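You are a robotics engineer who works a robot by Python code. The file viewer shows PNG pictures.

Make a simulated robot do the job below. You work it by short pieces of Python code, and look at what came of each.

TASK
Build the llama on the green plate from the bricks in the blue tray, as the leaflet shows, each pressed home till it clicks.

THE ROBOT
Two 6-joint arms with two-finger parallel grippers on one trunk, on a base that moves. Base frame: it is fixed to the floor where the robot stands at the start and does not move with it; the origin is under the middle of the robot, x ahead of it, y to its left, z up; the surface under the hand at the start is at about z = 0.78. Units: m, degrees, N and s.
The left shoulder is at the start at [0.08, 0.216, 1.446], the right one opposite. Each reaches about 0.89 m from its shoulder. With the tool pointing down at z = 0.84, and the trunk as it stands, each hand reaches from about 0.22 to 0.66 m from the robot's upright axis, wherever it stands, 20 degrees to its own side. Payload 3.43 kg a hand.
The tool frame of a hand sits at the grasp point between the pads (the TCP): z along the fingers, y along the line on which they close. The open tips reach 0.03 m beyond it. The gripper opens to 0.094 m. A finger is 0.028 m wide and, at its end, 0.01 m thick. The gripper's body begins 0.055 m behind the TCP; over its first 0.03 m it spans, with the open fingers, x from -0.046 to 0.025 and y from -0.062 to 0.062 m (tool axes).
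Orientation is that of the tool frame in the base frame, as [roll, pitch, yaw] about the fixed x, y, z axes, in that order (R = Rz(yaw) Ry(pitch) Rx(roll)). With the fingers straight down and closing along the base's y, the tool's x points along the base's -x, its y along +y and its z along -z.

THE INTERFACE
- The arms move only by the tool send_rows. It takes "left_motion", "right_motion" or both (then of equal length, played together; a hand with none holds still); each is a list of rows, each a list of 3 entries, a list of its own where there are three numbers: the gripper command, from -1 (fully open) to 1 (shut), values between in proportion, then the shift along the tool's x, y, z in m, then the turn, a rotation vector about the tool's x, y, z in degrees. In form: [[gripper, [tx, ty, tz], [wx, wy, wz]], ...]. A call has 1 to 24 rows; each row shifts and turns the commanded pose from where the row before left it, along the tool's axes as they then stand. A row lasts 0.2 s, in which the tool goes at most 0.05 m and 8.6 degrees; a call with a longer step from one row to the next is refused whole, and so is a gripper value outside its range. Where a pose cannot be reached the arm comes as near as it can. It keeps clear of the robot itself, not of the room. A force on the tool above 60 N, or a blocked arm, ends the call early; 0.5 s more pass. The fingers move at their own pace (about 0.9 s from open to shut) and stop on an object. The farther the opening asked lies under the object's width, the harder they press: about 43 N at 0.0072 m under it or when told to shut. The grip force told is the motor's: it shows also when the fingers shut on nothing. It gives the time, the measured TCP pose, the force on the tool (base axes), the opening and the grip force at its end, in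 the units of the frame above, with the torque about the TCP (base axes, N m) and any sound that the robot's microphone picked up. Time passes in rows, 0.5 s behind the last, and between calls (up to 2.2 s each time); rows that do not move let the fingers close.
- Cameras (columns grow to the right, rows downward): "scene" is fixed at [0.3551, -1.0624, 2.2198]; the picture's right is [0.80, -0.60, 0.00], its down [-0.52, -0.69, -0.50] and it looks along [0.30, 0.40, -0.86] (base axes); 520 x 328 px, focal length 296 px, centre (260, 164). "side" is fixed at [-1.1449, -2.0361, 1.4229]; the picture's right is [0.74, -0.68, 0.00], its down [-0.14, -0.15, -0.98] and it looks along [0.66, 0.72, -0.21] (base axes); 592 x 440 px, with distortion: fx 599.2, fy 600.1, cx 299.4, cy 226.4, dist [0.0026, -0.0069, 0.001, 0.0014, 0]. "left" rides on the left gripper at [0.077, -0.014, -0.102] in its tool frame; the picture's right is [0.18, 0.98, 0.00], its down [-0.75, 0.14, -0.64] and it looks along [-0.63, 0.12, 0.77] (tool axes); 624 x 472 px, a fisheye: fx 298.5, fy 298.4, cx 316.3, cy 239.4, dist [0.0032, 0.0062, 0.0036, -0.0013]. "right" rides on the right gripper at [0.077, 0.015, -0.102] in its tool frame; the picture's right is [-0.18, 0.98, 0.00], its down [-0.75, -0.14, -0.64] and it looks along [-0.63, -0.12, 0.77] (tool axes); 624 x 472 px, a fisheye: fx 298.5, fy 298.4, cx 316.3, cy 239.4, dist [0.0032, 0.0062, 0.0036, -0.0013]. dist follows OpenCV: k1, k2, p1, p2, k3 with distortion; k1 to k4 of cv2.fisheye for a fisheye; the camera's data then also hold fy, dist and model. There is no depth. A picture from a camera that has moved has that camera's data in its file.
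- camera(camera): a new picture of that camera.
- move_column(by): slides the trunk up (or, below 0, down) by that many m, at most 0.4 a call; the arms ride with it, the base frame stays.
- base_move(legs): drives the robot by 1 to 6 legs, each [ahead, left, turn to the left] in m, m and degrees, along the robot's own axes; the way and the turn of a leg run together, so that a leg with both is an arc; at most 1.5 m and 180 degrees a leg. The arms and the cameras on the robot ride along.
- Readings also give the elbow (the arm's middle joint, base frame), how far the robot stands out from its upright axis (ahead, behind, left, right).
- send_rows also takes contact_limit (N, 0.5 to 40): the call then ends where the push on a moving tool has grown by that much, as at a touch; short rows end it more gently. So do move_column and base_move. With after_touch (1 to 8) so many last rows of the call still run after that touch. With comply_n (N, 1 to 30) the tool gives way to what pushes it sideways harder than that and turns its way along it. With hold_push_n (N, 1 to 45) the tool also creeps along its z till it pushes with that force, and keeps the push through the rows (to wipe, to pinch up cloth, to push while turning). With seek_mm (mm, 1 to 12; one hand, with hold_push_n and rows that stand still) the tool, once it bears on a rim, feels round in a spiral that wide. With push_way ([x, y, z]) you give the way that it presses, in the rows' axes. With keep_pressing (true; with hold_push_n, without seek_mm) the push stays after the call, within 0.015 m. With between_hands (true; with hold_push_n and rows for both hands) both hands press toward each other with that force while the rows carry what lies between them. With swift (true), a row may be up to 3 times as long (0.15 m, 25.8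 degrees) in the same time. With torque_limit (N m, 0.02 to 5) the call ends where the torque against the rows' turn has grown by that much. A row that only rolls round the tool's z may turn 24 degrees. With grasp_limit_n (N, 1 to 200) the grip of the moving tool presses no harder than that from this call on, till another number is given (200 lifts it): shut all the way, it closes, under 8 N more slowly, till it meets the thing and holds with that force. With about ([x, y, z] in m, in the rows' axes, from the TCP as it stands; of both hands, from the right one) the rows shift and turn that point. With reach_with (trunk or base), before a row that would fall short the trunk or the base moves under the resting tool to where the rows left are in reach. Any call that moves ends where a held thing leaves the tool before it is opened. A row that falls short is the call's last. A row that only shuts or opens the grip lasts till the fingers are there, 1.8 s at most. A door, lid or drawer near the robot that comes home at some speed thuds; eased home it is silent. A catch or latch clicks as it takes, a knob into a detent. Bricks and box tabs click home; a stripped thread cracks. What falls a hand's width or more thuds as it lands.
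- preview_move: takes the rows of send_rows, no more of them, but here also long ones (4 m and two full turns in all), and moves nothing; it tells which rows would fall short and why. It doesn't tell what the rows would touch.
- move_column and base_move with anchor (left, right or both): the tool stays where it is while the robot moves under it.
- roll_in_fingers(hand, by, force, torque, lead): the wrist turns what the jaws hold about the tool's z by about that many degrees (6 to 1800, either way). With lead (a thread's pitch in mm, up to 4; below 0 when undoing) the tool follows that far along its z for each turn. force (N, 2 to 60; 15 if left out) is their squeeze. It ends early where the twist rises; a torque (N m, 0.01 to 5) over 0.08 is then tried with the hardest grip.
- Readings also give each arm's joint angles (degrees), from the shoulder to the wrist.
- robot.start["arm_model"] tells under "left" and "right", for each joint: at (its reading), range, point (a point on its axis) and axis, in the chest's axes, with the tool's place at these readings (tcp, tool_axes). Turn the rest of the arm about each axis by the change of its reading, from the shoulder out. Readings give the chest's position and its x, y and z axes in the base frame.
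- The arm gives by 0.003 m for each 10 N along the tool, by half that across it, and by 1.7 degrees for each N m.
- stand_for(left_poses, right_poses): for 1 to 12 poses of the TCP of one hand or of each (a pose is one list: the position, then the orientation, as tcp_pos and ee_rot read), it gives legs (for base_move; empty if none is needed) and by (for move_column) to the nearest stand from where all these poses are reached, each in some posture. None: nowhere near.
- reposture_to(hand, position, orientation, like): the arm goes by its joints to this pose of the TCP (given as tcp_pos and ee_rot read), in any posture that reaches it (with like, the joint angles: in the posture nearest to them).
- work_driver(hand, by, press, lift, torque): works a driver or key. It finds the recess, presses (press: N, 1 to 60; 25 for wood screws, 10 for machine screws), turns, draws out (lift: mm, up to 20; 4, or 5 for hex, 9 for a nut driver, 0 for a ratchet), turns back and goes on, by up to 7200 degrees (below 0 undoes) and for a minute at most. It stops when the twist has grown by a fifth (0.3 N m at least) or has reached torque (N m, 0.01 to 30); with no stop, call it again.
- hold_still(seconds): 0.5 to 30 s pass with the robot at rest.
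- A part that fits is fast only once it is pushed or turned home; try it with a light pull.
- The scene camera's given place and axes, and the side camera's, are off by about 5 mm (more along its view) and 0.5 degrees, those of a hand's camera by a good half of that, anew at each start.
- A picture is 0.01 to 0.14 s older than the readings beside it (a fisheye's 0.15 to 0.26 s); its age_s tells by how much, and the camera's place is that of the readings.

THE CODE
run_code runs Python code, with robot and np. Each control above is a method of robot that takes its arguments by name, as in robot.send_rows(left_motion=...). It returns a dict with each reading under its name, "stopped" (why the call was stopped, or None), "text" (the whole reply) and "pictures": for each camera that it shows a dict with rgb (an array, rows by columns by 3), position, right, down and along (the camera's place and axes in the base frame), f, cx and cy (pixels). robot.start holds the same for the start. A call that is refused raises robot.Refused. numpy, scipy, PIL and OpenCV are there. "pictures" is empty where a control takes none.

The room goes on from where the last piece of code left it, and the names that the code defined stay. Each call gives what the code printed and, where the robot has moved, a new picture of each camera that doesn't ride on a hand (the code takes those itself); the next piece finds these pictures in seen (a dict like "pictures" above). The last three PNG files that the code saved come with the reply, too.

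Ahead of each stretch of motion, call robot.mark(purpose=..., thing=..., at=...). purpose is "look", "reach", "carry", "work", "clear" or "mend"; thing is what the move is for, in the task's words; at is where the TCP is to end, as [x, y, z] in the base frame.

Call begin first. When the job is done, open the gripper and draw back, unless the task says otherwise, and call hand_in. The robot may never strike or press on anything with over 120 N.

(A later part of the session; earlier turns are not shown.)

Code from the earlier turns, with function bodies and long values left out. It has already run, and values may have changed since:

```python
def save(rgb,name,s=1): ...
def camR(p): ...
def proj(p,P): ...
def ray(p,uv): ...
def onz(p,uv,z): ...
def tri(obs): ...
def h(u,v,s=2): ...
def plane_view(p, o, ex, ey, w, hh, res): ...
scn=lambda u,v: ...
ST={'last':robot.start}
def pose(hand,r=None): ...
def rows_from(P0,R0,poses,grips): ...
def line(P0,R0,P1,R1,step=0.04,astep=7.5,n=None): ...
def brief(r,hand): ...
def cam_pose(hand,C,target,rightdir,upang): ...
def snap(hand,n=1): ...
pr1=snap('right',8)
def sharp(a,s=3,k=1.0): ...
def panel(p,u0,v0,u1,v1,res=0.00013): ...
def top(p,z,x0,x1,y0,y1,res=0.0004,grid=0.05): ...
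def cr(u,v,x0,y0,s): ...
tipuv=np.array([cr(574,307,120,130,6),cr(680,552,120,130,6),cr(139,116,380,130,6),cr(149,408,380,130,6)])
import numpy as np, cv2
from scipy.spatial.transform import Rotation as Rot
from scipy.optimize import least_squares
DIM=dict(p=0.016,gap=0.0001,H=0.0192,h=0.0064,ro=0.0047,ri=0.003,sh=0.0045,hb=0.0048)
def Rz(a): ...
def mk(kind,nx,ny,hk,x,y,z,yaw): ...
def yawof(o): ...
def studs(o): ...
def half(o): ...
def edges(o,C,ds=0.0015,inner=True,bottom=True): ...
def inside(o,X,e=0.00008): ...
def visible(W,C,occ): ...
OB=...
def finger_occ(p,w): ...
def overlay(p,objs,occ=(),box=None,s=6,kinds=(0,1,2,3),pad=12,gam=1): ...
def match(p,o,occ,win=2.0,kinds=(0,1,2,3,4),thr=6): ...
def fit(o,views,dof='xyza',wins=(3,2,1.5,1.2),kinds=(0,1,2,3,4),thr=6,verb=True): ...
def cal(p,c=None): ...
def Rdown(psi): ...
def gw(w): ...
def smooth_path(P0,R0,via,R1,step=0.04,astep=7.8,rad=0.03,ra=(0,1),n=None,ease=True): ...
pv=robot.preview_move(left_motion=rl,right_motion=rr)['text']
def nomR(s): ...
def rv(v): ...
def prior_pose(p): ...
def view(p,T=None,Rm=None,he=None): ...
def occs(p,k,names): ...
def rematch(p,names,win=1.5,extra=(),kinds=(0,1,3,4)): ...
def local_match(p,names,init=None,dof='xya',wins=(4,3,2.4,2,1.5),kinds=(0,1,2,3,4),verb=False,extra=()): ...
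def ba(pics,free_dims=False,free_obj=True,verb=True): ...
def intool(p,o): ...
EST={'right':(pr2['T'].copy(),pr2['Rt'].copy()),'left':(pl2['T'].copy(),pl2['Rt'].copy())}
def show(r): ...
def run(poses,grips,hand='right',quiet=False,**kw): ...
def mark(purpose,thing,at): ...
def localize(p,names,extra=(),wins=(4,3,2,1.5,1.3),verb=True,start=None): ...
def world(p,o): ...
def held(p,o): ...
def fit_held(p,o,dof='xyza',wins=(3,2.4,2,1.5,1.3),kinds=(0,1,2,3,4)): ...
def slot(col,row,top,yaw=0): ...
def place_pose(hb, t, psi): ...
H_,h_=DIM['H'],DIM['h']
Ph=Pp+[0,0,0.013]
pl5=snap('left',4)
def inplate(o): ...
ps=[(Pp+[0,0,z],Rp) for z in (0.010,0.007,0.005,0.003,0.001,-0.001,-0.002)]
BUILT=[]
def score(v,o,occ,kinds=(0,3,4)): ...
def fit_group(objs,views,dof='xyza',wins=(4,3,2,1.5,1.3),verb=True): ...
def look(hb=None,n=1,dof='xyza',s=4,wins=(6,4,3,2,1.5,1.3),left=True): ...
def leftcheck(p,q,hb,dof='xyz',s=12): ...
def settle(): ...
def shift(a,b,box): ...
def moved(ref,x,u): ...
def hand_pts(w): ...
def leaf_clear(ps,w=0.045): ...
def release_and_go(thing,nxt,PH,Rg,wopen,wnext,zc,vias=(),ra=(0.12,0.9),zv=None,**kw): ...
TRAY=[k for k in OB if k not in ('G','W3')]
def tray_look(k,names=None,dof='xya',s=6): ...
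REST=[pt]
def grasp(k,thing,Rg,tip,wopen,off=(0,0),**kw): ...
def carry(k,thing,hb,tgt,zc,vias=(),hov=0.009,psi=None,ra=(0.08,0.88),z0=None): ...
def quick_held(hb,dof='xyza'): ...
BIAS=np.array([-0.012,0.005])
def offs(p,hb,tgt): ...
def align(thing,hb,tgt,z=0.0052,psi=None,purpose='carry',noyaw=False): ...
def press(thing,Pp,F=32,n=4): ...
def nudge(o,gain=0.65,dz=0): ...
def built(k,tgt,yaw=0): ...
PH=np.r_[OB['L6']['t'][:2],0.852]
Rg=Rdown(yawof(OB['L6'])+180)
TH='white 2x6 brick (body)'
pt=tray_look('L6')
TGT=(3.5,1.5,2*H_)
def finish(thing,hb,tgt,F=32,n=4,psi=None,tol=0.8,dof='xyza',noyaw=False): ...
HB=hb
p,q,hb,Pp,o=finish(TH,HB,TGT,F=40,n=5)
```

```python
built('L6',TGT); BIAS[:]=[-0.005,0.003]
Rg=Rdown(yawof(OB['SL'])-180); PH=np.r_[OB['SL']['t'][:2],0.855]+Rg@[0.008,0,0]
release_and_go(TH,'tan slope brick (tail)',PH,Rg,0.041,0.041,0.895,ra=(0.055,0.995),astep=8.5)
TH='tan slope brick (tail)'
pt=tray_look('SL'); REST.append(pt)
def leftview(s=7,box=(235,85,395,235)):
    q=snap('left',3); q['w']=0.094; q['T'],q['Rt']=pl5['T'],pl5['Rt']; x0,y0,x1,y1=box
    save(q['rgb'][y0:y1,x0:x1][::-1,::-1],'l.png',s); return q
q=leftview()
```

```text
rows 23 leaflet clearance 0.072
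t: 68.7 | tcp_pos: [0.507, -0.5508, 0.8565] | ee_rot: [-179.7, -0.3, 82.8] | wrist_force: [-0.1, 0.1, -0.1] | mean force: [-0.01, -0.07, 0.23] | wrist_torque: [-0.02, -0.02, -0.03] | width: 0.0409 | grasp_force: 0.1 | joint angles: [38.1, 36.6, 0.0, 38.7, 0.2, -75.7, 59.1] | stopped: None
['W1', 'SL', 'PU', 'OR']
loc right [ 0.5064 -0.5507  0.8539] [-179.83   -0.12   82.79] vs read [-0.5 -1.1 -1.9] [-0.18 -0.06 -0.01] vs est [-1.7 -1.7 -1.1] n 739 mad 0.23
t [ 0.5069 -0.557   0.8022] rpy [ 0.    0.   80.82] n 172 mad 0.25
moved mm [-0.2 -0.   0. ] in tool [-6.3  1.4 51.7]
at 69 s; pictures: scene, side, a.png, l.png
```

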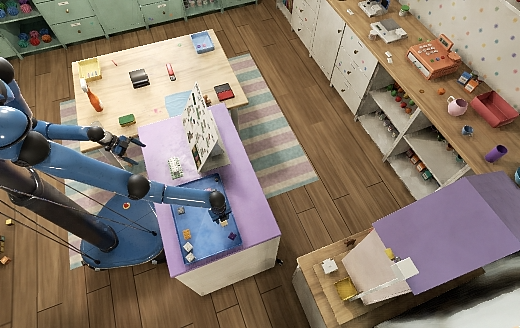

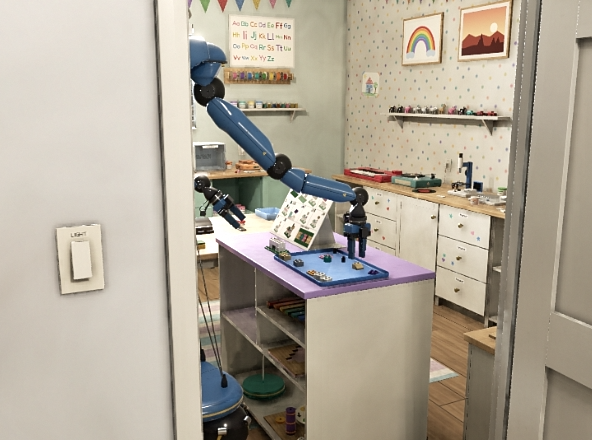

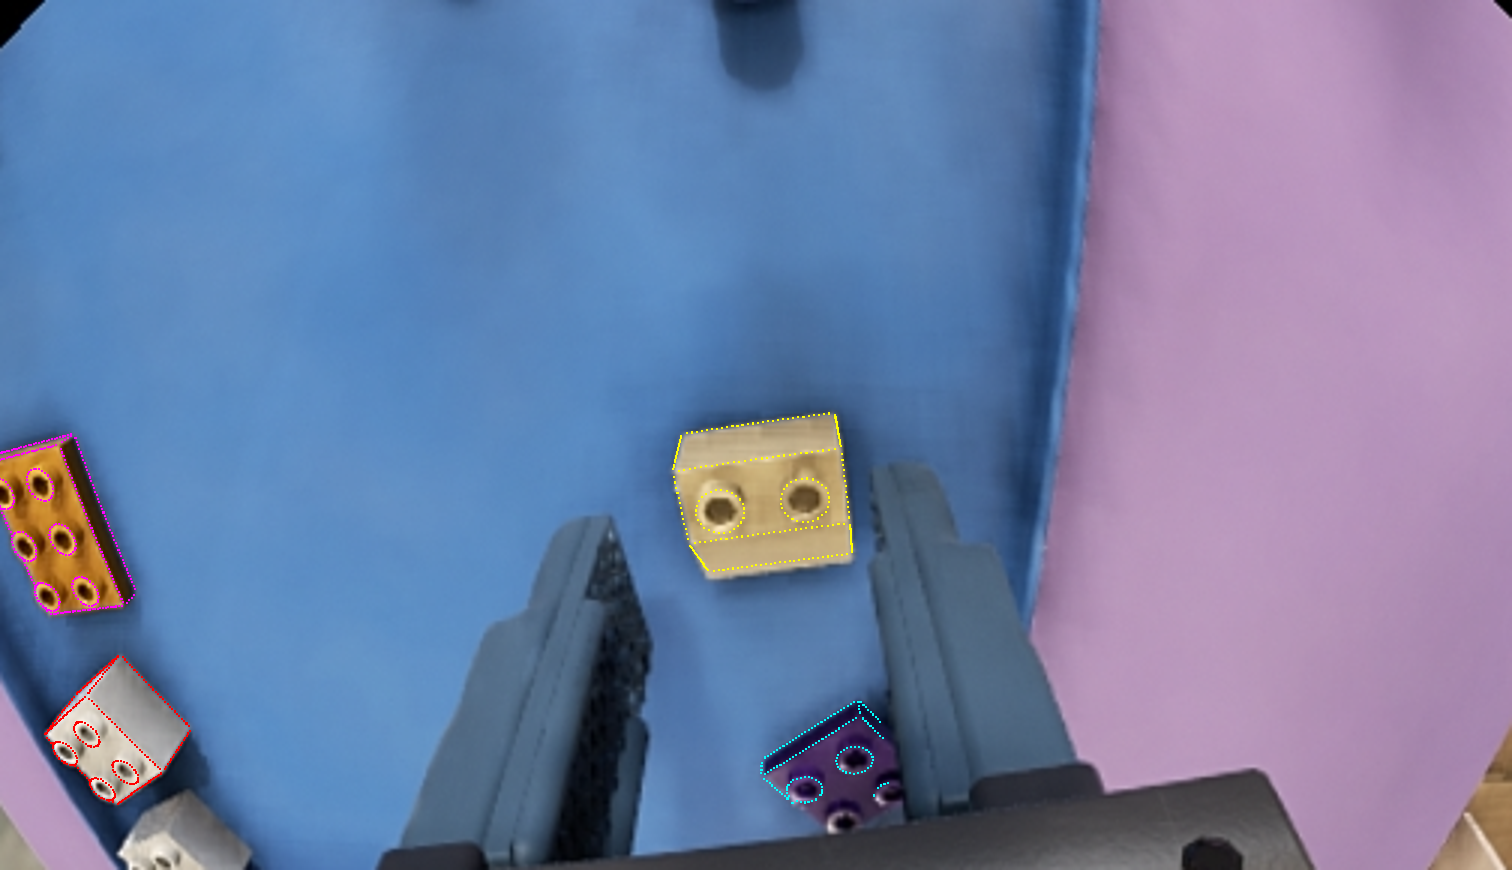

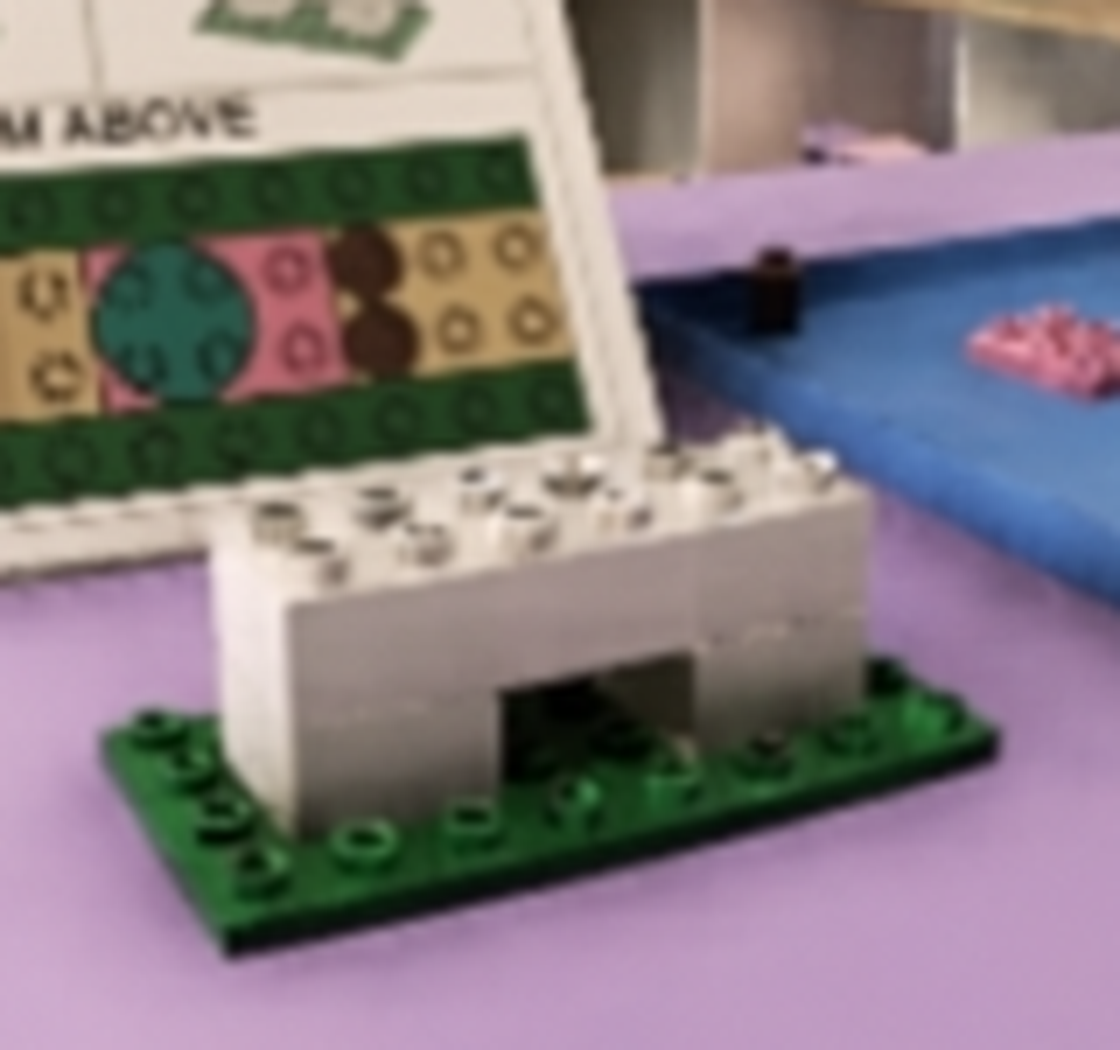

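```python
best=None
for lip in (0.004,0.0048,0.0056,0.0064,0.0072):
    DIM['lip']=lip; print(lip,end=' '); o_=fit(OB['SL'],[(view(x),occs(x,'SL',[])) for x in REST[1:3]],'xya',wins=(2,1.5,1.3))
    e=[]
    for x in REST[1:3]:
        P,uv,n,w,K=match(view(x),o_,occs(x,'SL',[]),3,(1,)); m=P[:,0]<-0.0155
        e.append(np.median(((proj(view(x),P@o_['R'].T+o_['t'])-uv)*n).sum(1)[m]))
    print('   lip res',e)
    if best is None or abs(e[1])<best[0]: best=(abs(e[1]),lip,o_)
DIM['lip']=best[1]; OB['SL']=fit(best[2],[(view(pt),occs(pt,'SL',[]))],'xya',wins=(1.5,1.3))
HB=grasp('SL',TH,Rdown(yawof(OB['SL'])-180),0.004,0.041,off=(-0.008,0))
assert 0.028<ST['last']['right_width']<0.033
HB,pg=quick_held(HB); TGT=(0.5,1.5,3*H_)
carry('SL',TH,HB,TGT,0.90,ra=(0.05,0.93))
p,q,hb=look(HB); o=offs(p,hb,TGT); print('offs',o); _=fit_held(p,hb,'xyzrpa')
```

```text
0.004 t [ 0.5069 -0.5571  0.8022] rpy [ 0.    0.   80.99] n 281 mad 0.29
   lip res [np.float64(1.4999999999688198), np.float64(-1.8999999999750292)]
0.0048 t [ 0.5069 -0.5571  0.8022] rpy [ 0.  0. 81.] n 305 mad 0.3
   lip res [np.float64(0.8999999999834631), np.float64(-1.299999999983046)]
0.0056 t [ 0.5069 -0.5571  0.8022] rpy [ 0.    0.   80.97] n 318 mad 0.3
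   lip res [np.float64(0.4999999999907556), np.float64(-0.6999999999908599)]
0.0064 t [ 0.5069 -0.5571  0.8022] rpy [ 0.    0.   80.86] n 319 mad 0.2
   lip res [np.float64(0.09999999999793055), np.float64(-0.19999999999739174)]
0.0072 t [ 0.5069 -0.5571  0.8022] rpy [ 0.    0.   80.73] n 316 mad 0.29
   lip res [np.float64(-0.4999999999900865), np.float64(0.3999999999948319)]
t [ 0.5069 -0.557   0.8022] rpy [ 0.    0.   80.75] n 186 mad 0.23
t: 69.9 | tcp_pos: [0.5068, -0.5473, 0.8224] | ee_rot: [179.8, 0.0, 80.8] | wrist_force: [0.2, -0.6, -0.1] | wrist_torque: [0.04, 0.0, 0.05] | width: 0.0409 | grasp_force: 0.0 | joint angles: [37.8, 47.5, 0.0, 10.2, 0.2, -57.5, 61.3] | right hand out of reach, approached as far as the arm can: row 4 (row 4: the arm is stretched; short by 0.004 m and 0.0 degrees) | stopped: None
Traceback (most recent call last):
  File "code39", line 13, in <module>
    assert 0.028<ST['last']['right_width']<0.033
           ^^^^^^^^^^^^^^^^^^^^^^^^^^^^^^^^^^^^^
AssertionError
at 70 s; pictures: scene, side
```

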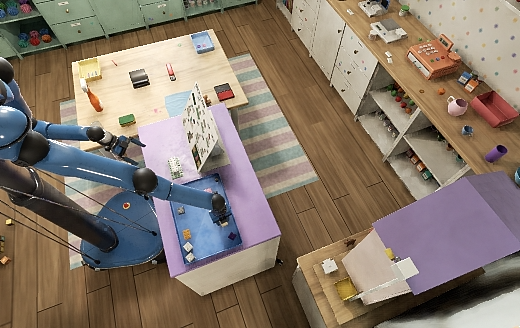

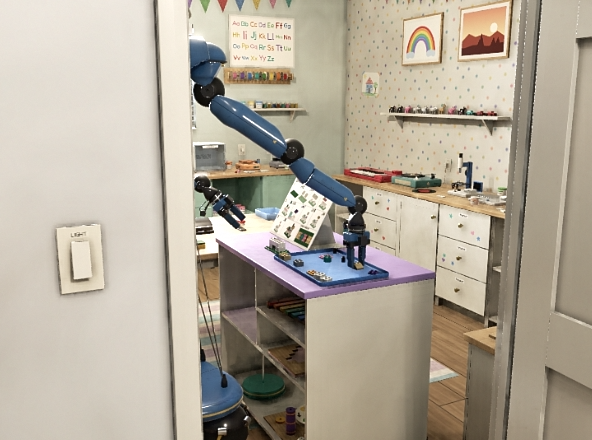

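```python
mark('reach',TH,EST['right'][0])
r=robot.move_column(by=-0.04,anchor='both'); ST['last']=r; print(r['text'])
settle(); EST['right']=pose('right')
pt=tray_look('SL')
q=leftview(); EST['left']=(pl5['T'],pl5['Rt']); localize(q,['G','GY','HD']+BUILT,start=(pl5['T'],pl5['Rt']),wins=(6,4,3,2,1.5,1.3)); pl5=q
```

```text
t: 70.7
left_tcp_pos: [0.3372, -0.0113, 0.9239]
left_ee_rot: [169.8, 43.3, 123.1]
left_wrist_force: [0.1, 0.0, 0.5]
left_wrist_torque: [-0.01, 0.0, 0.02]
left_width: 0.0941
left_grasp_force: 0.1
left_joint angles: [-40.9, -24.7, 0.0, 116.8, 1.1, -47.9, -12.3]
left_elbow: [-0.0103, 0.2916, 1.0959]
right_tcp_pos: [0.5099, -0.5479, 0.8215]
right_ee_rot: [179.8, 0.0, 80.8]
right_wrist_force: [0.0, 0.3, 0.5]
right_wrist_torque: [0.0, -0.01, -0.01]
right_width: 0.0409
right_grasp_force: 0.1
right_joint angles: [37.8, 51.7, 0.0, 2.1, 0.2, -53.6, 61.3]
right_elbow: [0.3225, -0.4068, 1.2475]
right hand out of reach, approached as far as the arm can: row 1
trunk travel left (down, up): [-0.771, 0.069]
robot x, y, heading: [-0.0009, 0.0008, 0.1]
stands out: [0.566, 0.332, 0.365, 0.604]
chest position: [-0.0, -0.0006, 1.4406]
chest axes: [[1.0, 0.0, -0.0003], [0.0, 1.0, 0.0001], [0.0003, -0.0001, 1.0]]
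['SL', 'OR']
loc right [ 0.5082 -0.5484  0.8204] [179.68   0.01  80.81] vs read [-1.6 -1.  -1.7] [-0.07 -0.12  0.01] vs est [-1.3 -0.8 -1. ] n 469 mad 0.23
t [ 0.507  -0.557   0.8022] rpy [ 0.    0.   80.73] n 201 mad 0.24
moved mm [0. 0. 0.] in tool [-8.7  0.1 18.2]
loc left [ 0.3383 -0.0115  0.9226] [169.85  43.34 123.04] vs read [ 0.6  0.2 -0.4] [-0.11  0.05 -0.17] vs est [ 1.1  0.6 -0.8] n 1440 mad 0.24
at 71 s; pictures: scene, side, a.png, l.png
```

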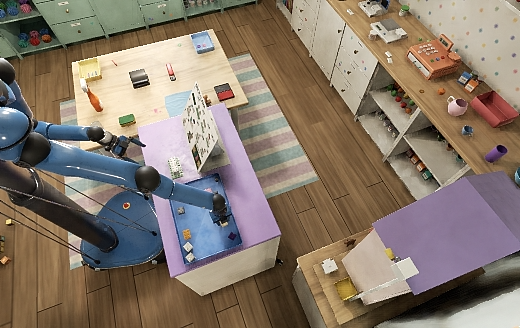

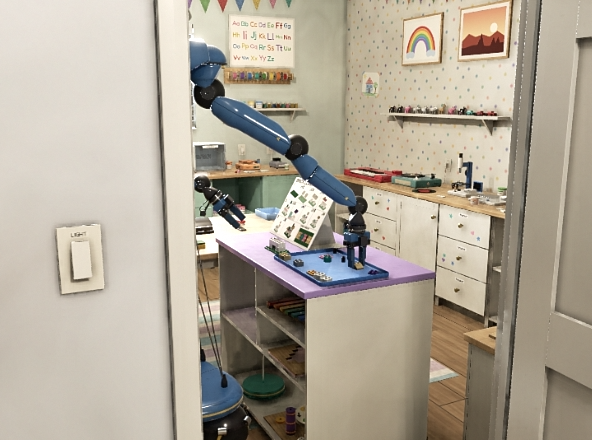

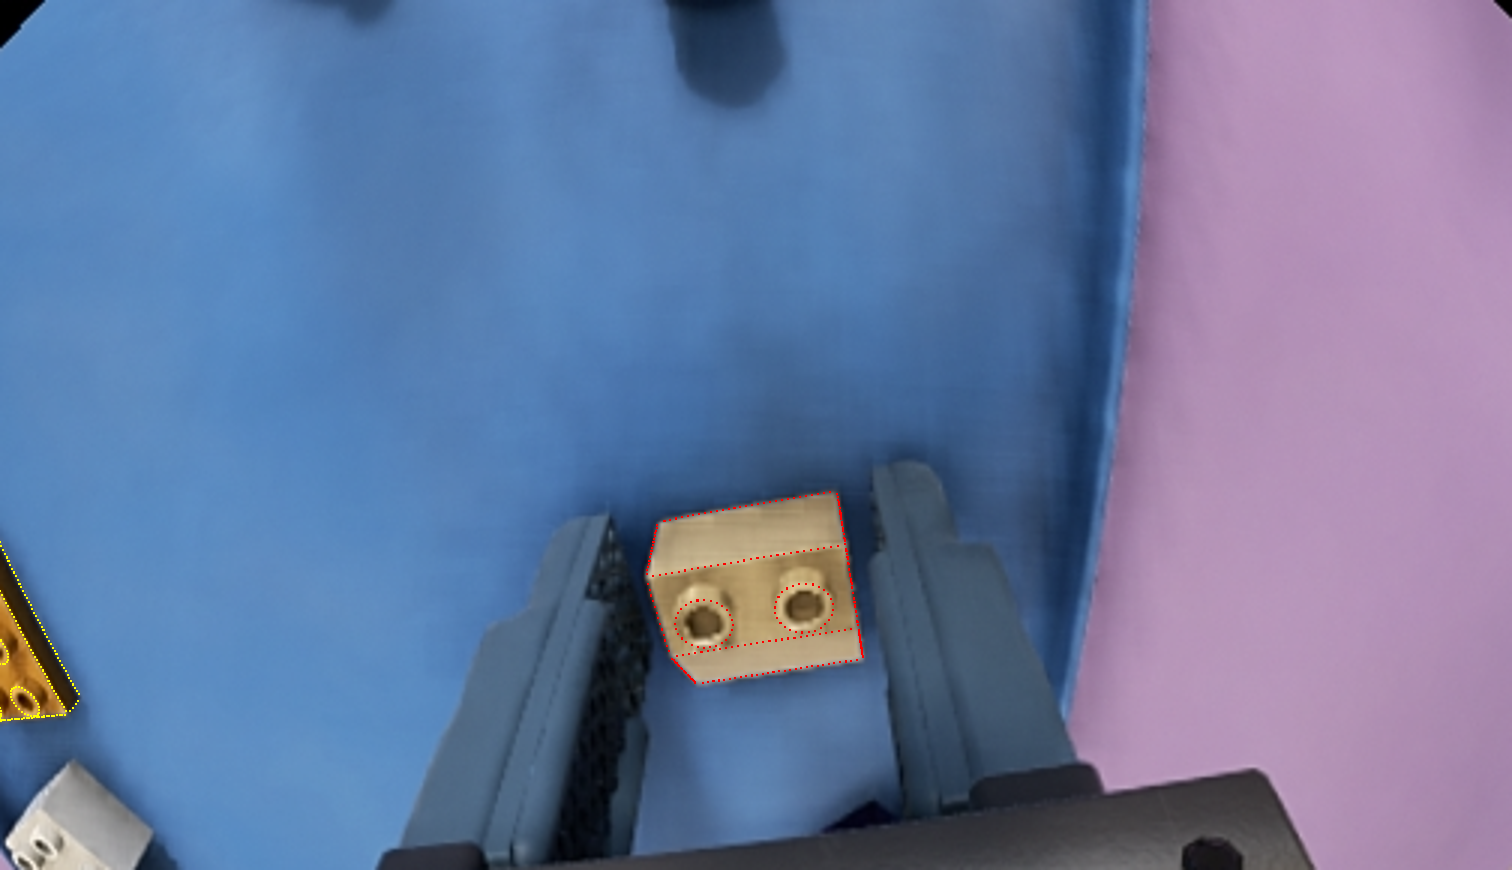

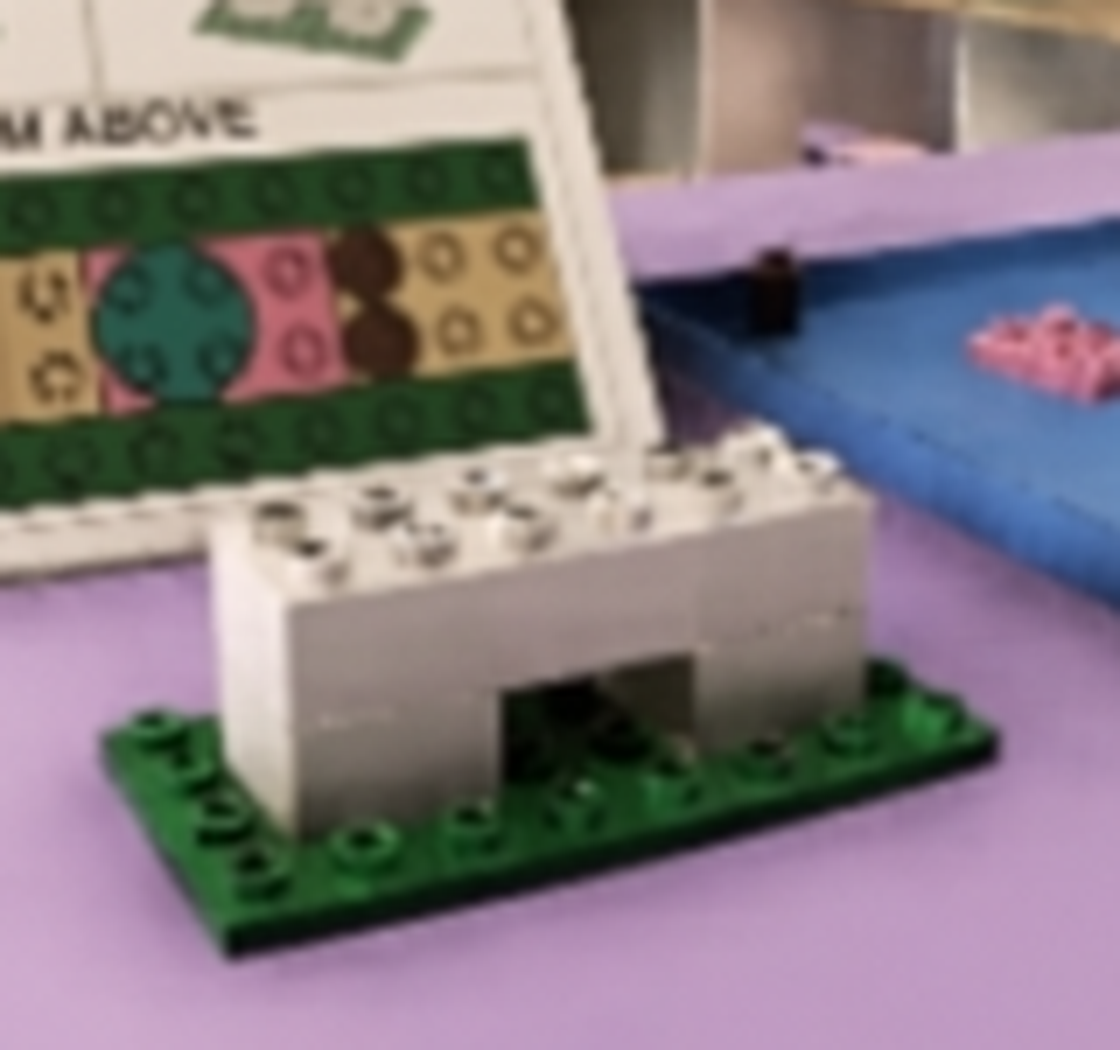

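```python
mark('reach',TH,EST['right'][0])
r=run([EST['right']],1)
assert 0.028<ST['last']['right_width']<0.033
HB,pg=quick_held(held(pt,OB['SL'])); TGT=(0.5,1.5,3*H_)
def carry(k,thing,hb,tgt,zc,vias=(),hov=0.009,psi=None,ra=(0.08,0.88),z0=None,side=(0,0),**kw):
    Pp,Rp=place_pose(hb,slot(*tgt)[0],yawof(OB['G'])+180 if psi is None else psi); P0=EST['right'][0]; Ph=Pp+OB['G']['R']@[side[0],side[1],hov]
    ps=smooth_path(*EST['right'],[np.r_[P0[:2],z0 or min(zc,0.89)]]+list(vias)+[np.r_[Ph[:2],zc],Ph],Rp,rad=0.03,ra=ra,**kw)
    lc=leaf_clear(ps); print('rows',len(ps),'leaflet clearance',lc); assert lc>0.015
    pv=robot.preview_move(right_motion=rows_from(*EST['right'],ps,[1]*len(ps))[:24])['text']; assert pv.startswith('every row'),pv
    mark('carry',thing,Ph)
    for i in range(0,len(ps),24):
        r=run(ps[i:i+24],1,quiet=True)
        if r['stopped'] or 'heard' in r['text'] or 'out of reach' in r['text']: show(r); break
    if k in TRAY: TRAY.remove(k)
    show(settle())
carry('SL',TH,HB,TGT,0.905,ra=(0.045,0.955),astep=8.5)
p,q,hb=look(HB); o=offs(p,hb,TGT); print('offs',o); _=fit_held(p,hb,'xyzrpa')
```

```text
t: 72.0 | tcp_pos: [0.5096, -0.5483, 0.8208] | ee_rot: [179.8, 0.0, 80.8] | wrist_force: [0.8, -0.7, 0.2] | mean force: [0.11, 0.1, -0.1] | wrist_torque: [-0.05, -0.04, 0.01] | width: 0.0304 | grasp_force: 43.6 | joint angles: [37.9, 51.2, 0.0, 3.0, 0.2, -54.1, 61.2] | stopped: None
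held mm [-7.41  0.17 17.25] rot [  0.32  -0.01 179.72]
rows 24 leaflet clearance 0.067
Traceback (most recent call last):
  File "code41", line 17, in <module>
    carry('SL',TH,HB,TGT,0.905,ra=(0.045,0.955),astep=8.5)
    ~~~~~^^^^^^^^^^^^^^^^^^^^^^^^^^^^^^^^^^^^^^^^^^^^^^^^^
  File "code41", line 10, in carry
    pv=robot.preview_move(right_motion=rows_from(*EST['right'],ps,[1]*len(ps))[:24])['text']; assert pv.startswith('every row'),pv
                                                                                                     ~~~~~~~~~~~~~^^^^^^^^^^^^^
AssertionError: right hand would fall short: row 1, 2, 3, 4, 5, 6, 7, 14, 15, 16, 17, 18, 19, 20, 21, 22, 23, 24 (row 1: joint 3 at its end (1 is at the shoulder); short by 0.012 m and 0.0 degrees; another posture of the arm reaches the last pose; with reach_with the robot looks for a place from which the rows are in reach)
at 72 s; pictures: scene, side
```

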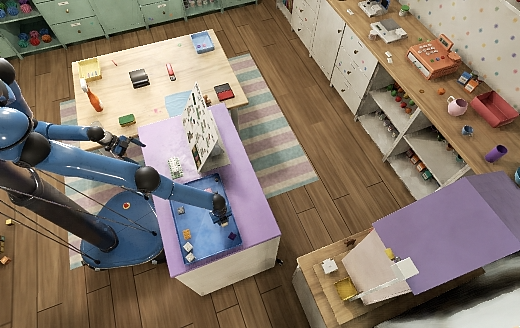

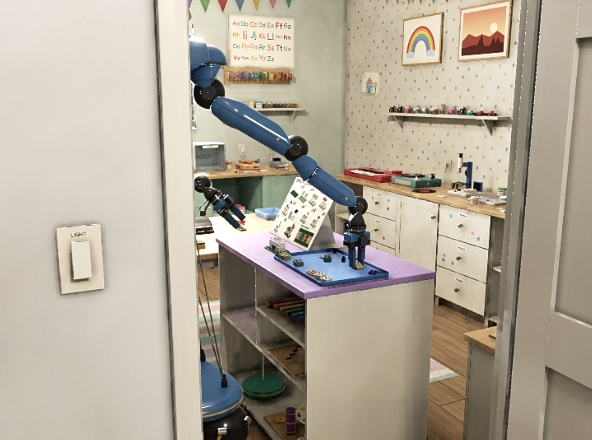

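```python
AM=robot.start['arm_model']['right']
def fk(qj,cz):
    T=np.array(AM['tcp']); Rm=np.array(AM['tool_axes']).T
    for i in range(6,-1,-1):
        ax=np.array(AM['axis'][i])
        if np.linalg.norm(ax)<0.5: continue
        R_=rv(ax/np.linalg.norm(ax)*(qj[i]-AM['at'][i])); c=np.array(AM['point'][i]); T=R_@(T-c)+c; Rm=R_@Rm
    return T+[0,0,cz],Rot.from_matrix(Rm).as_matrix()
def ik(P,Rm,cz,q0):
    f=lambda x:np.r_[(fk(x,cz)[0]-P)*1e3,Rot.from_matrix(fk(x,cz)[1].T@Rm).as_rotvec(degrees=True),x[2]]
    return least_squares(f,np.array(q0,float)).x
q0=np.array(ST['last']['right_joint angles']); cz=ST['last']['chest position'][2]; print(fk(q0,cz)[0])
Pp,Rp=place_pose(HB,slot(*TGT)[0],yawof(OB['G'])+180); PT=np.r_[Pp[:2],0.915]; print(Pp)
q1=ik(PT,Rp,cz+0.04,[-15,10,0,85,0,-95,-60]); print(q1)
for s in np.linspace(0,1,13):
    P,Rm=fk(q0+(q1-q0)*s,cz+0.04); print(P,Rot.from_matrix(Rm).as_euler('xyz',degrees=True).round(0),leaf_clear([(P,Rm)],0.03))
```

```text
[ 0.5078 -0.548   0.8219]
[ 0.4788 -0.0879  0.8601]
[-17.72     9.986   -0.      84.8021   0.0146 -94.8021 -57.0853]
[ 0.5078 -0.548   0.8619] [180.  -0.  81.] 0.198
[ 0.5332 -0.5123  0.8583] [180.  -0.  95.] 0.154
[ 0.5539 -0.4737  0.8561] [180.  -0. 110.] 0.119
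[ 0.5695 -0.433   0.8554] [180.   0. 124.] 0.099
[ 0.58   -0.3908  0.8562] [180.   0. 139.] 0.069
[ 0.585  -0.3478  0.8585] [180.   0. 153.] 0.033
[ 0.5846 -0.3049  0.8622] [180.   0. 168.] 0.0
[ 0.5789 -0.2628  0.8675] [ 180.    0. -178.] 0.0
[ 0.5679 -0.2222  0.8742] [ 180.    0. -163.] 0.0
[ 0.552  -0.1838  0.8823] [ 180.    0. -149.] 0.01
[ 0.5315 -0.1482  0.8918] [ 180.    0. -134.] 0.04
[ 0.507  -0.1161  0.9028] [ 180.    0. -120.] 0.076
[ 0.4788 -0.0879  0.915 ] [ 180.   -0. -105.] 0.114
at 72 s; pictures: none, as the robot has not moved
```

```python
PM=np.array([0.465,-0.41,0.90]); RM=Rdown(10)
q1=ik(PM,RM,cz+0.035,[20,10,0,85,0,-95,-30]); print(q1)
pp=[fk(q0+(q1-q0)*s,cz+0.035) for s in np.linspace(0,1,9)]; print(np.array([x[0] for x in pp]),leaf_clear(pp,0.03))
assert min(x[0][2] for x in pp)>0.853 and leaf_clear(pp,0.03)>0.05
mark('carry',TH,PM)
r=robot.move_column(by=0.035,anchor='left'); ST['last']=r; show(r)
assert r['right_tcp_pos'][2]>0.85
r=robot.reposture_to(hand='right',position=PM.tolist(),orientation=Rot.from_matrix(RM).as_euler('xyz',degrees=True).tolist(),like=[float(x) for x in q1]); ST['last']=r; print(r['text'])
EST['right']=(PM-[0,0,0.0015],RM)
assert np.linalg.norm(pose('right')[0]-PM)<0.005
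Ph=Pp+[0,0,0.0095]
ps=smooth_path(*EST['right'],[np.r_[Ph[:2],0.903],Ph],Rp,rad=0.03,ra=(0,0.88),astep=8.3)
lc=leaf_clear(ps); print(len(ps),lc); assert lc>0.03
pv=robot.preview_move(right_motion=rows_from(*EST['right'],ps,[1]*len(ps)))['text']; assert pv.startswith('every row'),pv
mark('carry',TH,Ph); run(ps,1,quiet=True); TRAY.remove('SL'); show(settle())
p,q,hb=look(HB); o=offs(p,hb,TGT); print('offs',o); _=fit_held(p,hb,'xyzrpa')
```

```text
[ 26.7991  12.1954   0.      80.0587   0.0057 -92.2717 -36.7963]
[[ 0.5078 -0.548   0.8569]
 [ 0.515  -0.537   0.852 ]
 [ 0.5187 -0.5237  0.85  ]
 [ 0.5189 -0.5083  0.851 ]
 [ 0.5155 -0.491   0.8549]
 [ 0.5084 -0.4723  0.8619]
 [ 0.4976 -0.4523  0.8718]
 [ 0.4831 -0.4315  0.8845]
 [ 0.465  -0.41    0.9   ]] 0.141
Traceback (most recent call last):
  File "code43", line 5, in <module>
    assert min(x[0][2] for x in pp)>0.853 and leaf_clear(pp,0.03)>0.05
           ^^^^^^^^^^^^^^^^^^^^^^^^^^^^^^^^^^^^^^^^^^^^^^^^^^^^^^^^^^^
AssertionError
at 72 s; pictures: none, as the robot has not moved
```

```python
PM=np.array([0.465,-0.41,0.91]); RM=Rdown(-10)
q1=ik(PM,RM,cz+0.035,[20,10,0,85,0,-95,-30]); print(q1)
pp=[fk(q0+(q1-q0)*s,cz+0.035) for s in np.linspace(0,1,9)]; print(min(x[0][2] for x in pp),leaf_clear(pp,0.03))
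mark('carry',TH,PM)
r=robot.move_column(by=0.035,anchor='left'); ST['last']=r; show(r)
assert r['right_tcp_pos'][2]>0.85
r=robot.reposture_to(hand='right',position=PM.tolist(),orientation=Rot.from_matrix(RM).as_euler('xyz',degrees=True).tolist(),like=[float(x) for x in q1]); ST['last']=r; print(r['text'])
EST['right']=(PM-[0,0,0.0015],RM)
assert np.linalg.norm(pose('right')[0]-PM)<0.005
Ph=Pp+[0,0,0.0095]
ps=smooth_path(*EST['right'],[np.r_[Ph[:2],0.905],Ph],Rp,rad=0.03,ra=(0,0.88),astep=8.3)
lc=leaf_clear(ps); print(len(ps),lc); assert lc>0.03
pv=robot.preview_move(right_motion=rows_from(*EST['right'],ps,[1]*len(ps)))['text']; assert pv.startswith('every row'),pv
mark('carry',TH,Ph); run(ps,1,quiet=True); TRAY.remove('SL'); show(settle())
p,q,hb=look(HB); o=offs(p,hb,TGT); print('offs',o); _=fit_held(p,hb,'xyzrpa')
```

```text
[ 26.7972  12.0922  -0.      81.9938   0.0056 -94.1035 -16.7945]
0.8520063837395683 0.143
t: 73.3 | tcp_pos: [0.5085, -0.5485, 0.856] | ee_rot: [179.8, 0.0, 80.8] | wrist_force: [-1.2, 0.3, 0.1] | wrist_torque: [-0.02, -0.01, -0.04] | width: 0.0304 | grasp_force: 42.7 | joint angles: [37.8, 51.6, 0.0, 2.2, 0.2, -53.7, 61.3] | stopped: None
t: 76.5
left_tcp_pos: [0.3375, -0.0121, 0.9215]
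left_ee_rot: [169.8, 43.3, 123.1]
left_wrist_force: [0.3, 0.1, -0.4]
left_wrist_torque: [0.01, 0.0, 0.02]
left_width: 0.0941
left_grasp_force: 0.1
left_joint angles: [-40.9, -24.0, 0.0, 110.0, 1.2, -41.9, -12.5]
left_elbow: [-0.0081, 0.2887, 1.1306]
right_tcp_pos: [0.4649, -0.4099, 0.91]
right_ee_rot: [-180.0, 0.0, 170.0]
right_wrist_force: [-0.3, -0.1, 1.0]
right_wrist_torque: [-0.02, 0.0, 0.01]
right_width: 0.0304
right_grasp_force: 43.1
right_joint angles: [26.8, 12.1, 0.0, 82.2, -0.1, -94.3, -16.8]
right_elbow: [0.1778, -0.2669, 1.1255]
trunk travel left (down, up): [-0.806, 0.034]
robot x, y, heading: [-0.0009, 0.0008, 0.1]
stands out: [0.516, 0.332, 0.362, 0.462]
chest position: [0.0006, -0.0007, 1.4748]
chest axes: [[1.0, 0.0, -0.0002], [0.0, 1.0, 0.0001], [0.0002, -0.0001, 1.0]]
13 0.078
t: 80.1 | tcp_pos: [0.4804, -0.0886, 0.8717] | ee_rot: [-179.8, -0.1, -105.4] | wrist_force: [-0.3, 0.0, -0.1] | mean force: [0.05, -0.31, 0.28] | wrist_torque: [0.02, 0.0, -0.02] | width: 0.0304 | grasp_force: 43.0 | joint angles: [-17.7, 10.4, 0.0, 77.5, -0.1, -87.7, -56.9] | stopped: None
held mm [-7.22  0.06 17.09] rot [   0.32   -0.01 -179.82]
group [ 0.4674 -0.1272  0.7859] [   0.      0.   -105.49] n 961 mad 0.29
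vs est [ 0.8 -0.5  0.3]
in plate: col 0.512 row 1.589 bottom 48.38 mm [ 0.4  -0.02  0.37]
offs [0.2691 1.3767 9.9754 0.37  ]
held mm [-6.44 -1.02 15.2 ] rot [  -3.19   -0.62 -177.97]
at 80 s; pictures: scene, side, a.png
```

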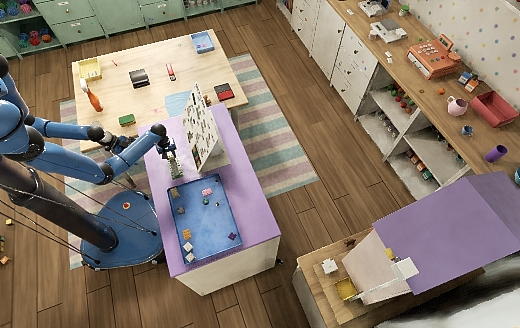

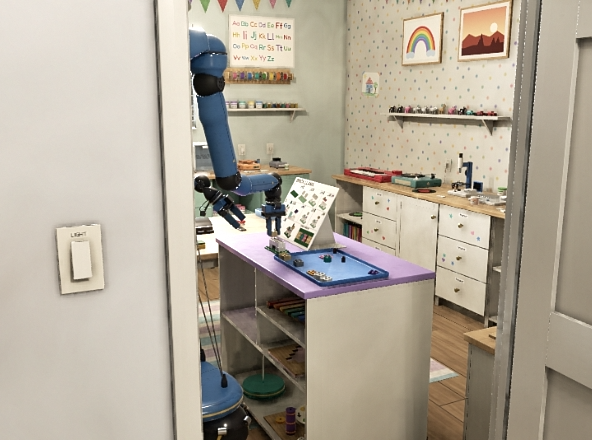

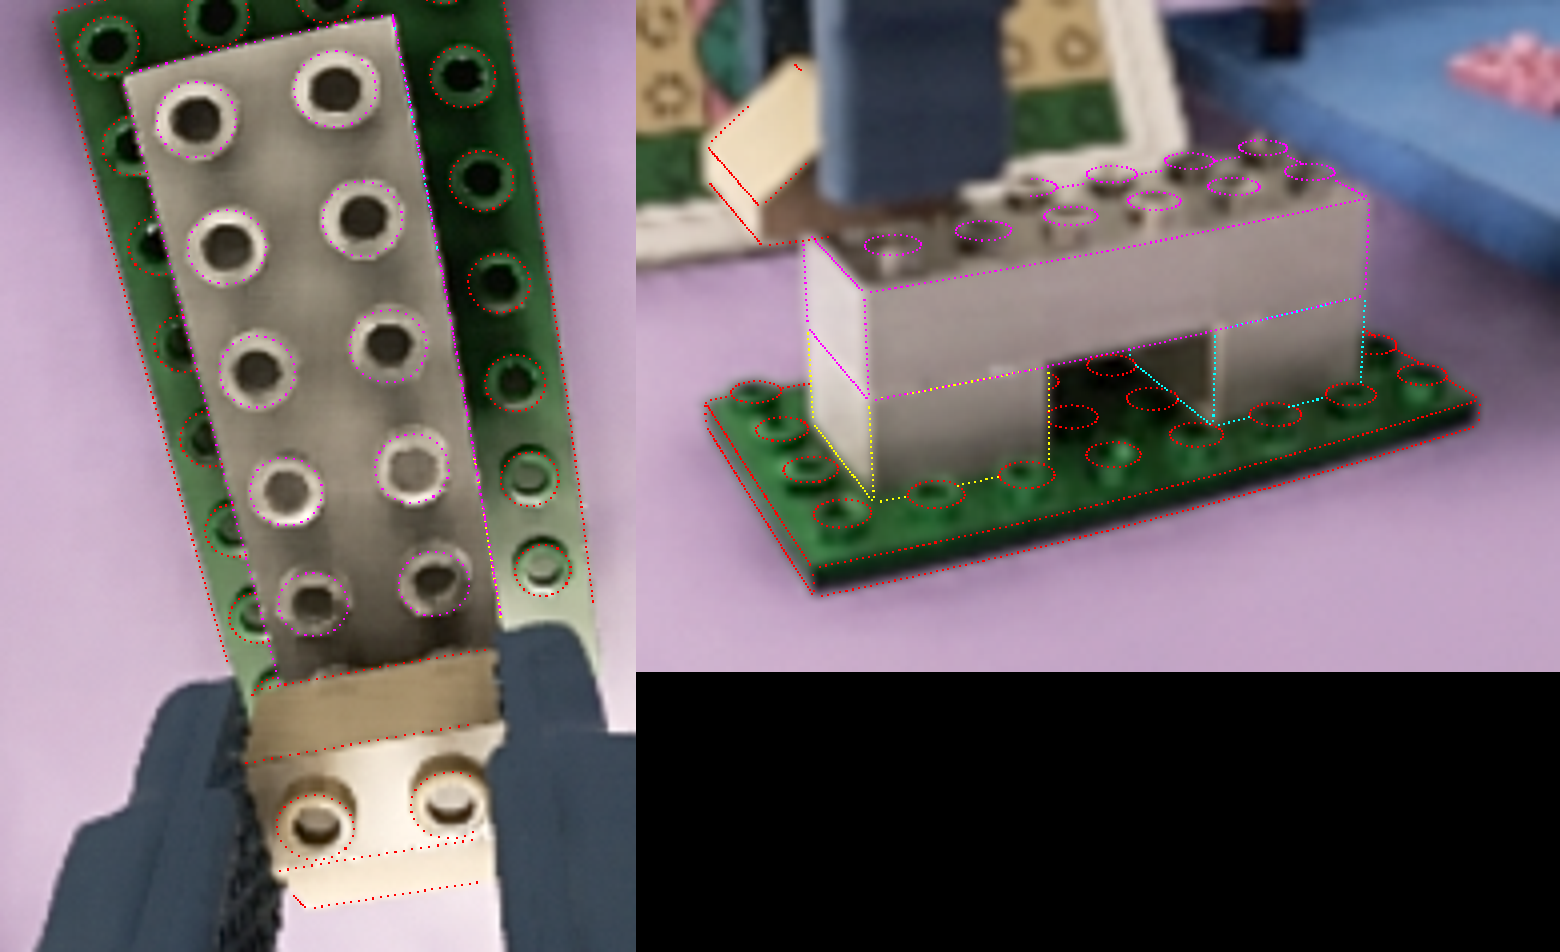

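```python
def square(hb):
    e=Rot.from_matrix(np.diag([-1.,1,-1])@hb['R']).as_euler('xyz',degrees=True); return dict(hb,R=np.diag([-1.,1,-1])@Rz(np.round(e[2]/90)*90))
HB=fit_held(p,square(hb),'xyz',wins=(1.5,1.3)); _=fit_held(pg,HB,'xyz',wins=(1.5,1.3))
p,q,hb,Pp,o=finish(TH,HB,TGT,F=26,n=4,dof='xyz')
```

```text
held mm [-7.31  0.06 17.24] rot [   0.    0. -180.]
held mm [-7.37  0.19 17.18] rot [   0.    0. -180.]
F [-0.12, 0.21, -0.18]
held mm [-7.49  0.   17.53] rot [  0.   0. 180.]
group [ 0.4675 -0.1274  0.7862] [   0.      0.   -105.61] n 995 mad 0.29
vs est [ 0.2  0.  -0.7]
in plate: col 0.471 row 1.506 bottom 42.97 mm [ 0.1  -0.02  0.15]
offs [-0.3801  0.0525  4.5716  0.15  ]
t: 82.3 | tcp_pos: [0.4778, -0.0878, 0.861] | ee_rot: [-179.8, -0.2, -105.4] | wrist_force: [-4.2, -2.7, 24.7] | mean force: [-1.93, -1.67, 13.07] | wrist_torque: [-0.09, 0.31, 0.02] | width: 0.0304 | grasp_force: 42.7 | joint angles: [-17.8, 11.2, 0.0, 74.5, -0.1, -85.7, -56.8] | heard: click | stopped: None
t: 83.3 | tcp_pos: [0.4774, -0.0861, 0.8621] | ee_rot: [-179.8, -0.1, -105.4] | wrist_force: [0.5, -0.5, 0.8] | mean force: [-1.17, -1.02, 6.42] | wrist_torque: [-0.03, -0.03, 0.0] | width: 0.0304 | grasp_force: 42.7 | joint angles: [-17.9, 10.6, 0.0, 75.6, -0.1, -86.0, -56.7] | stopped: None
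click True
held mm [-7.64 -0.01 17.67] rot [  0.   0. 180.]
group [ 0.4665 -0.1254  0.7869] [   0.      0.   -105.48] n 972 mad 0.28
vs est [-0.1 -0.  -1.8]
in plate: col 0.477 row 1.506 bottom 38.22 mm [ 0.2  -0.06  0.11]
offs [-0.2841  0.0478 -0.1806  0.11  ]
at 83 s; pictures: scene, side, a.png
```

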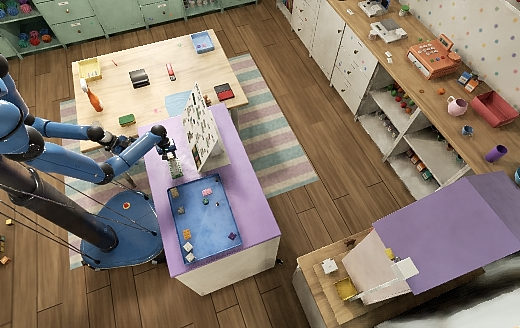

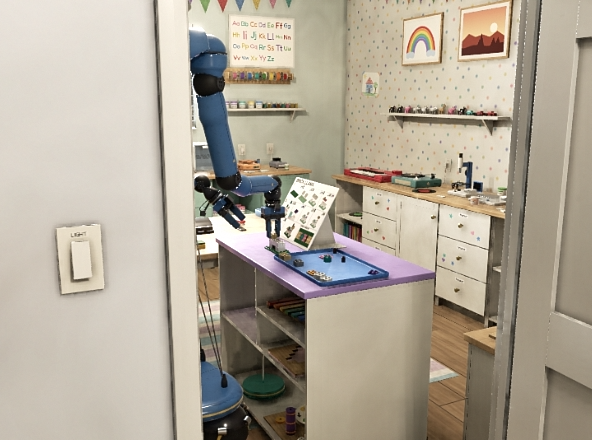

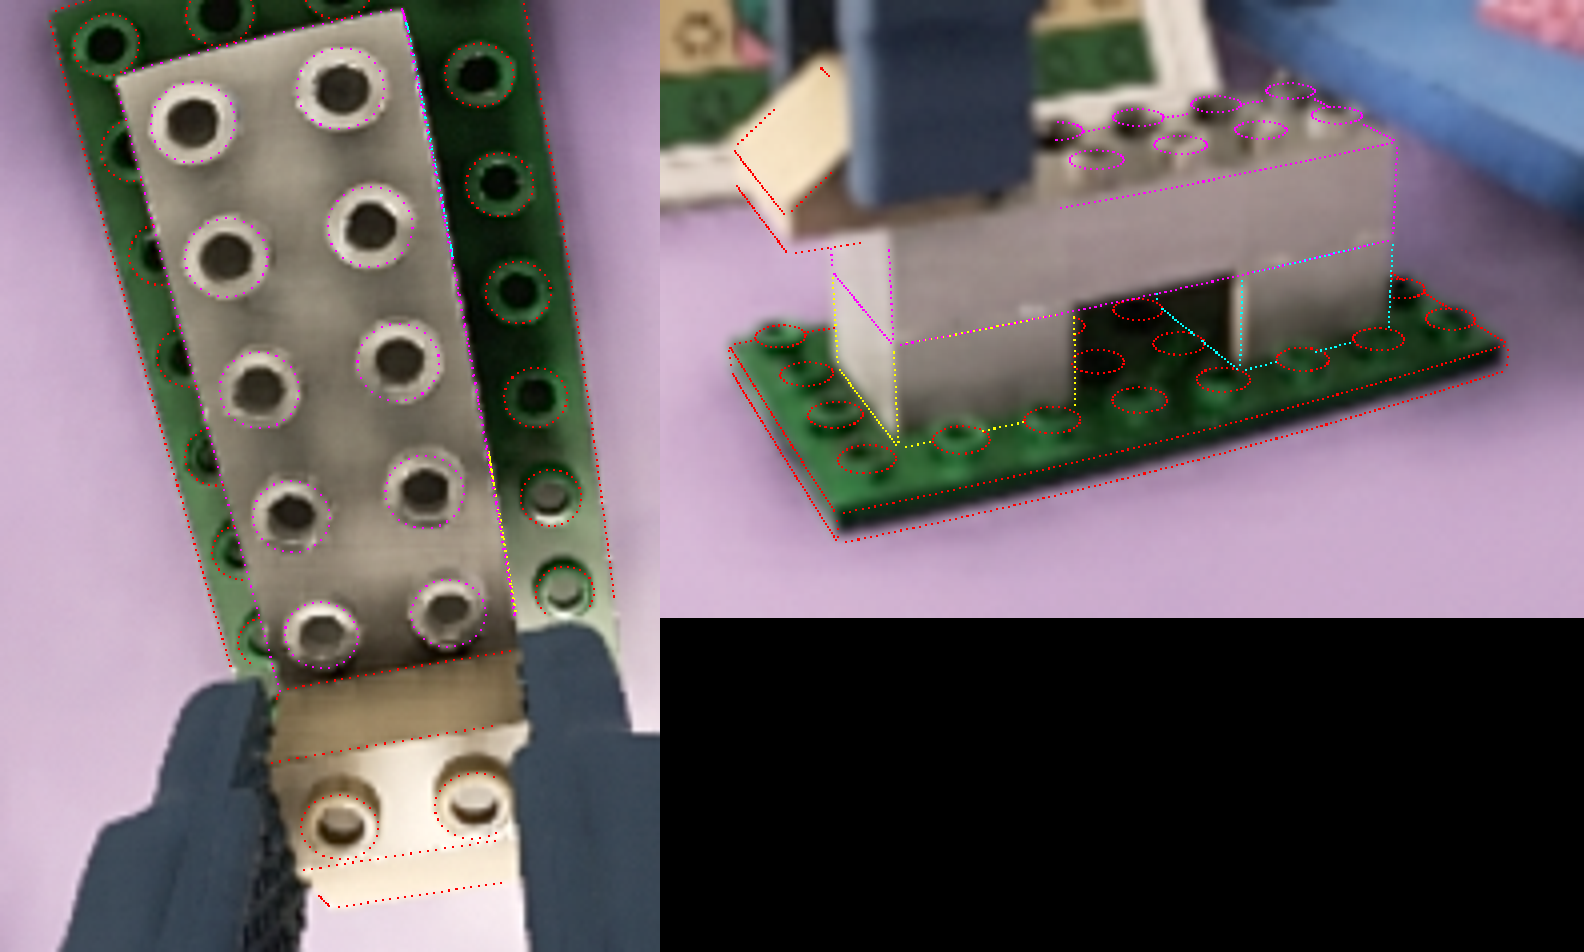

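```python
built('SL',TGT); BIAS[:]=[-0.01,0.004]
Rg=Rdown(yawof(OB['PK'])); PH=np.r_[OB['PK']['t'][:2],0.848]
print(ik(PH-[0,0,0.035],Rg,1.475,[20,10,0,85,0,-95,-30]))
release_and_go(TH,'pink 2x3 plate (saddle cloth)',PH,Rg,0.040,0.040,0.905,vias=[[0.47,-0.28,0.895]],ra=(0.08,0.92),zv=0.875)
TH='pink 2x3 plate (saddle cloth)'
pt=tray_look('PK'); REST.append(pt)
v0=view(pr1,np.zeros(3),np.eye(3))
for zt_ in (0.028,0.03,0.032):
    A=onz(v0,tipuv[[0,2]],zt_); B=onz(v0,[cr(611,514,60,0,3),cr(869,467,60,0,3)],zt_); print(zt_,A[1,1]-A[0,1]-0.0941,B[1,1]-B[0,1]-0.0414,B.mean(0),A.mean(0))
save(np.hstack([REST[1]['rgb'][150:200,240:290],REST[1]['rgb'][140:190,330:380]]),'b.png',14)
```

```text
[ 17.9271  25.1737   0.      44.4893   0.0083 -69.6805  -4.5752]
rows 15 leaflet clearance 0.055
t: 88.2 | tcp_pos: [0.5294, -0.3628, 0.8497] | ee_rot: [179.9, -0.2, 166.6] | wrist_force: [-0.6, 0.6, -0.2] | mean force: [-0.33, 0.08, -0.15] | wrist_torque: [-0.01, 0.02, -0.02] | width: 0.0403 | grasp_force: 0.0 | joint angles: [18.1, 21.8, 0.0, 57.1, 0.1, -79.1, -4.8] | stopped: None
['PK', 'TE', 'E1', 'E2']
loc right [ 0.5296 -0.3632  0.8481] [179.96  -0.18 166.52] vs read [ 0.4 -0.7 -1.6] [-0.02 -0.02 -0.08] vs est [ 0.1 -2.3  0.1] n 580 mad 0.24
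t [ 0.5295 -0.3609  0.789 ] rpy [  0.     0.   -13.54] n 311 mad 0.2
moved mm [0. 0. 0.] in tool [ 0.4  2.1 59. ]
0.028 0.0010792379996621831 0.0012476497812807796 [0.015  0.0003 0.028 ] [0.0149 0.0002 0.028 ]
0.03 0.0025290195299135926 0.0018972638805421285 [0.014 0.    0.03 ] [ 0.014  -0.0001  0.03  ]
0.032 0.00397880106016503 0.0025468779798034635 [ 0.0131 -0.0002  0.032 ] [ 0.0131 -0.0003  0.032 ]
at 88 s; pictures: scene, side, a.png, b.png
```

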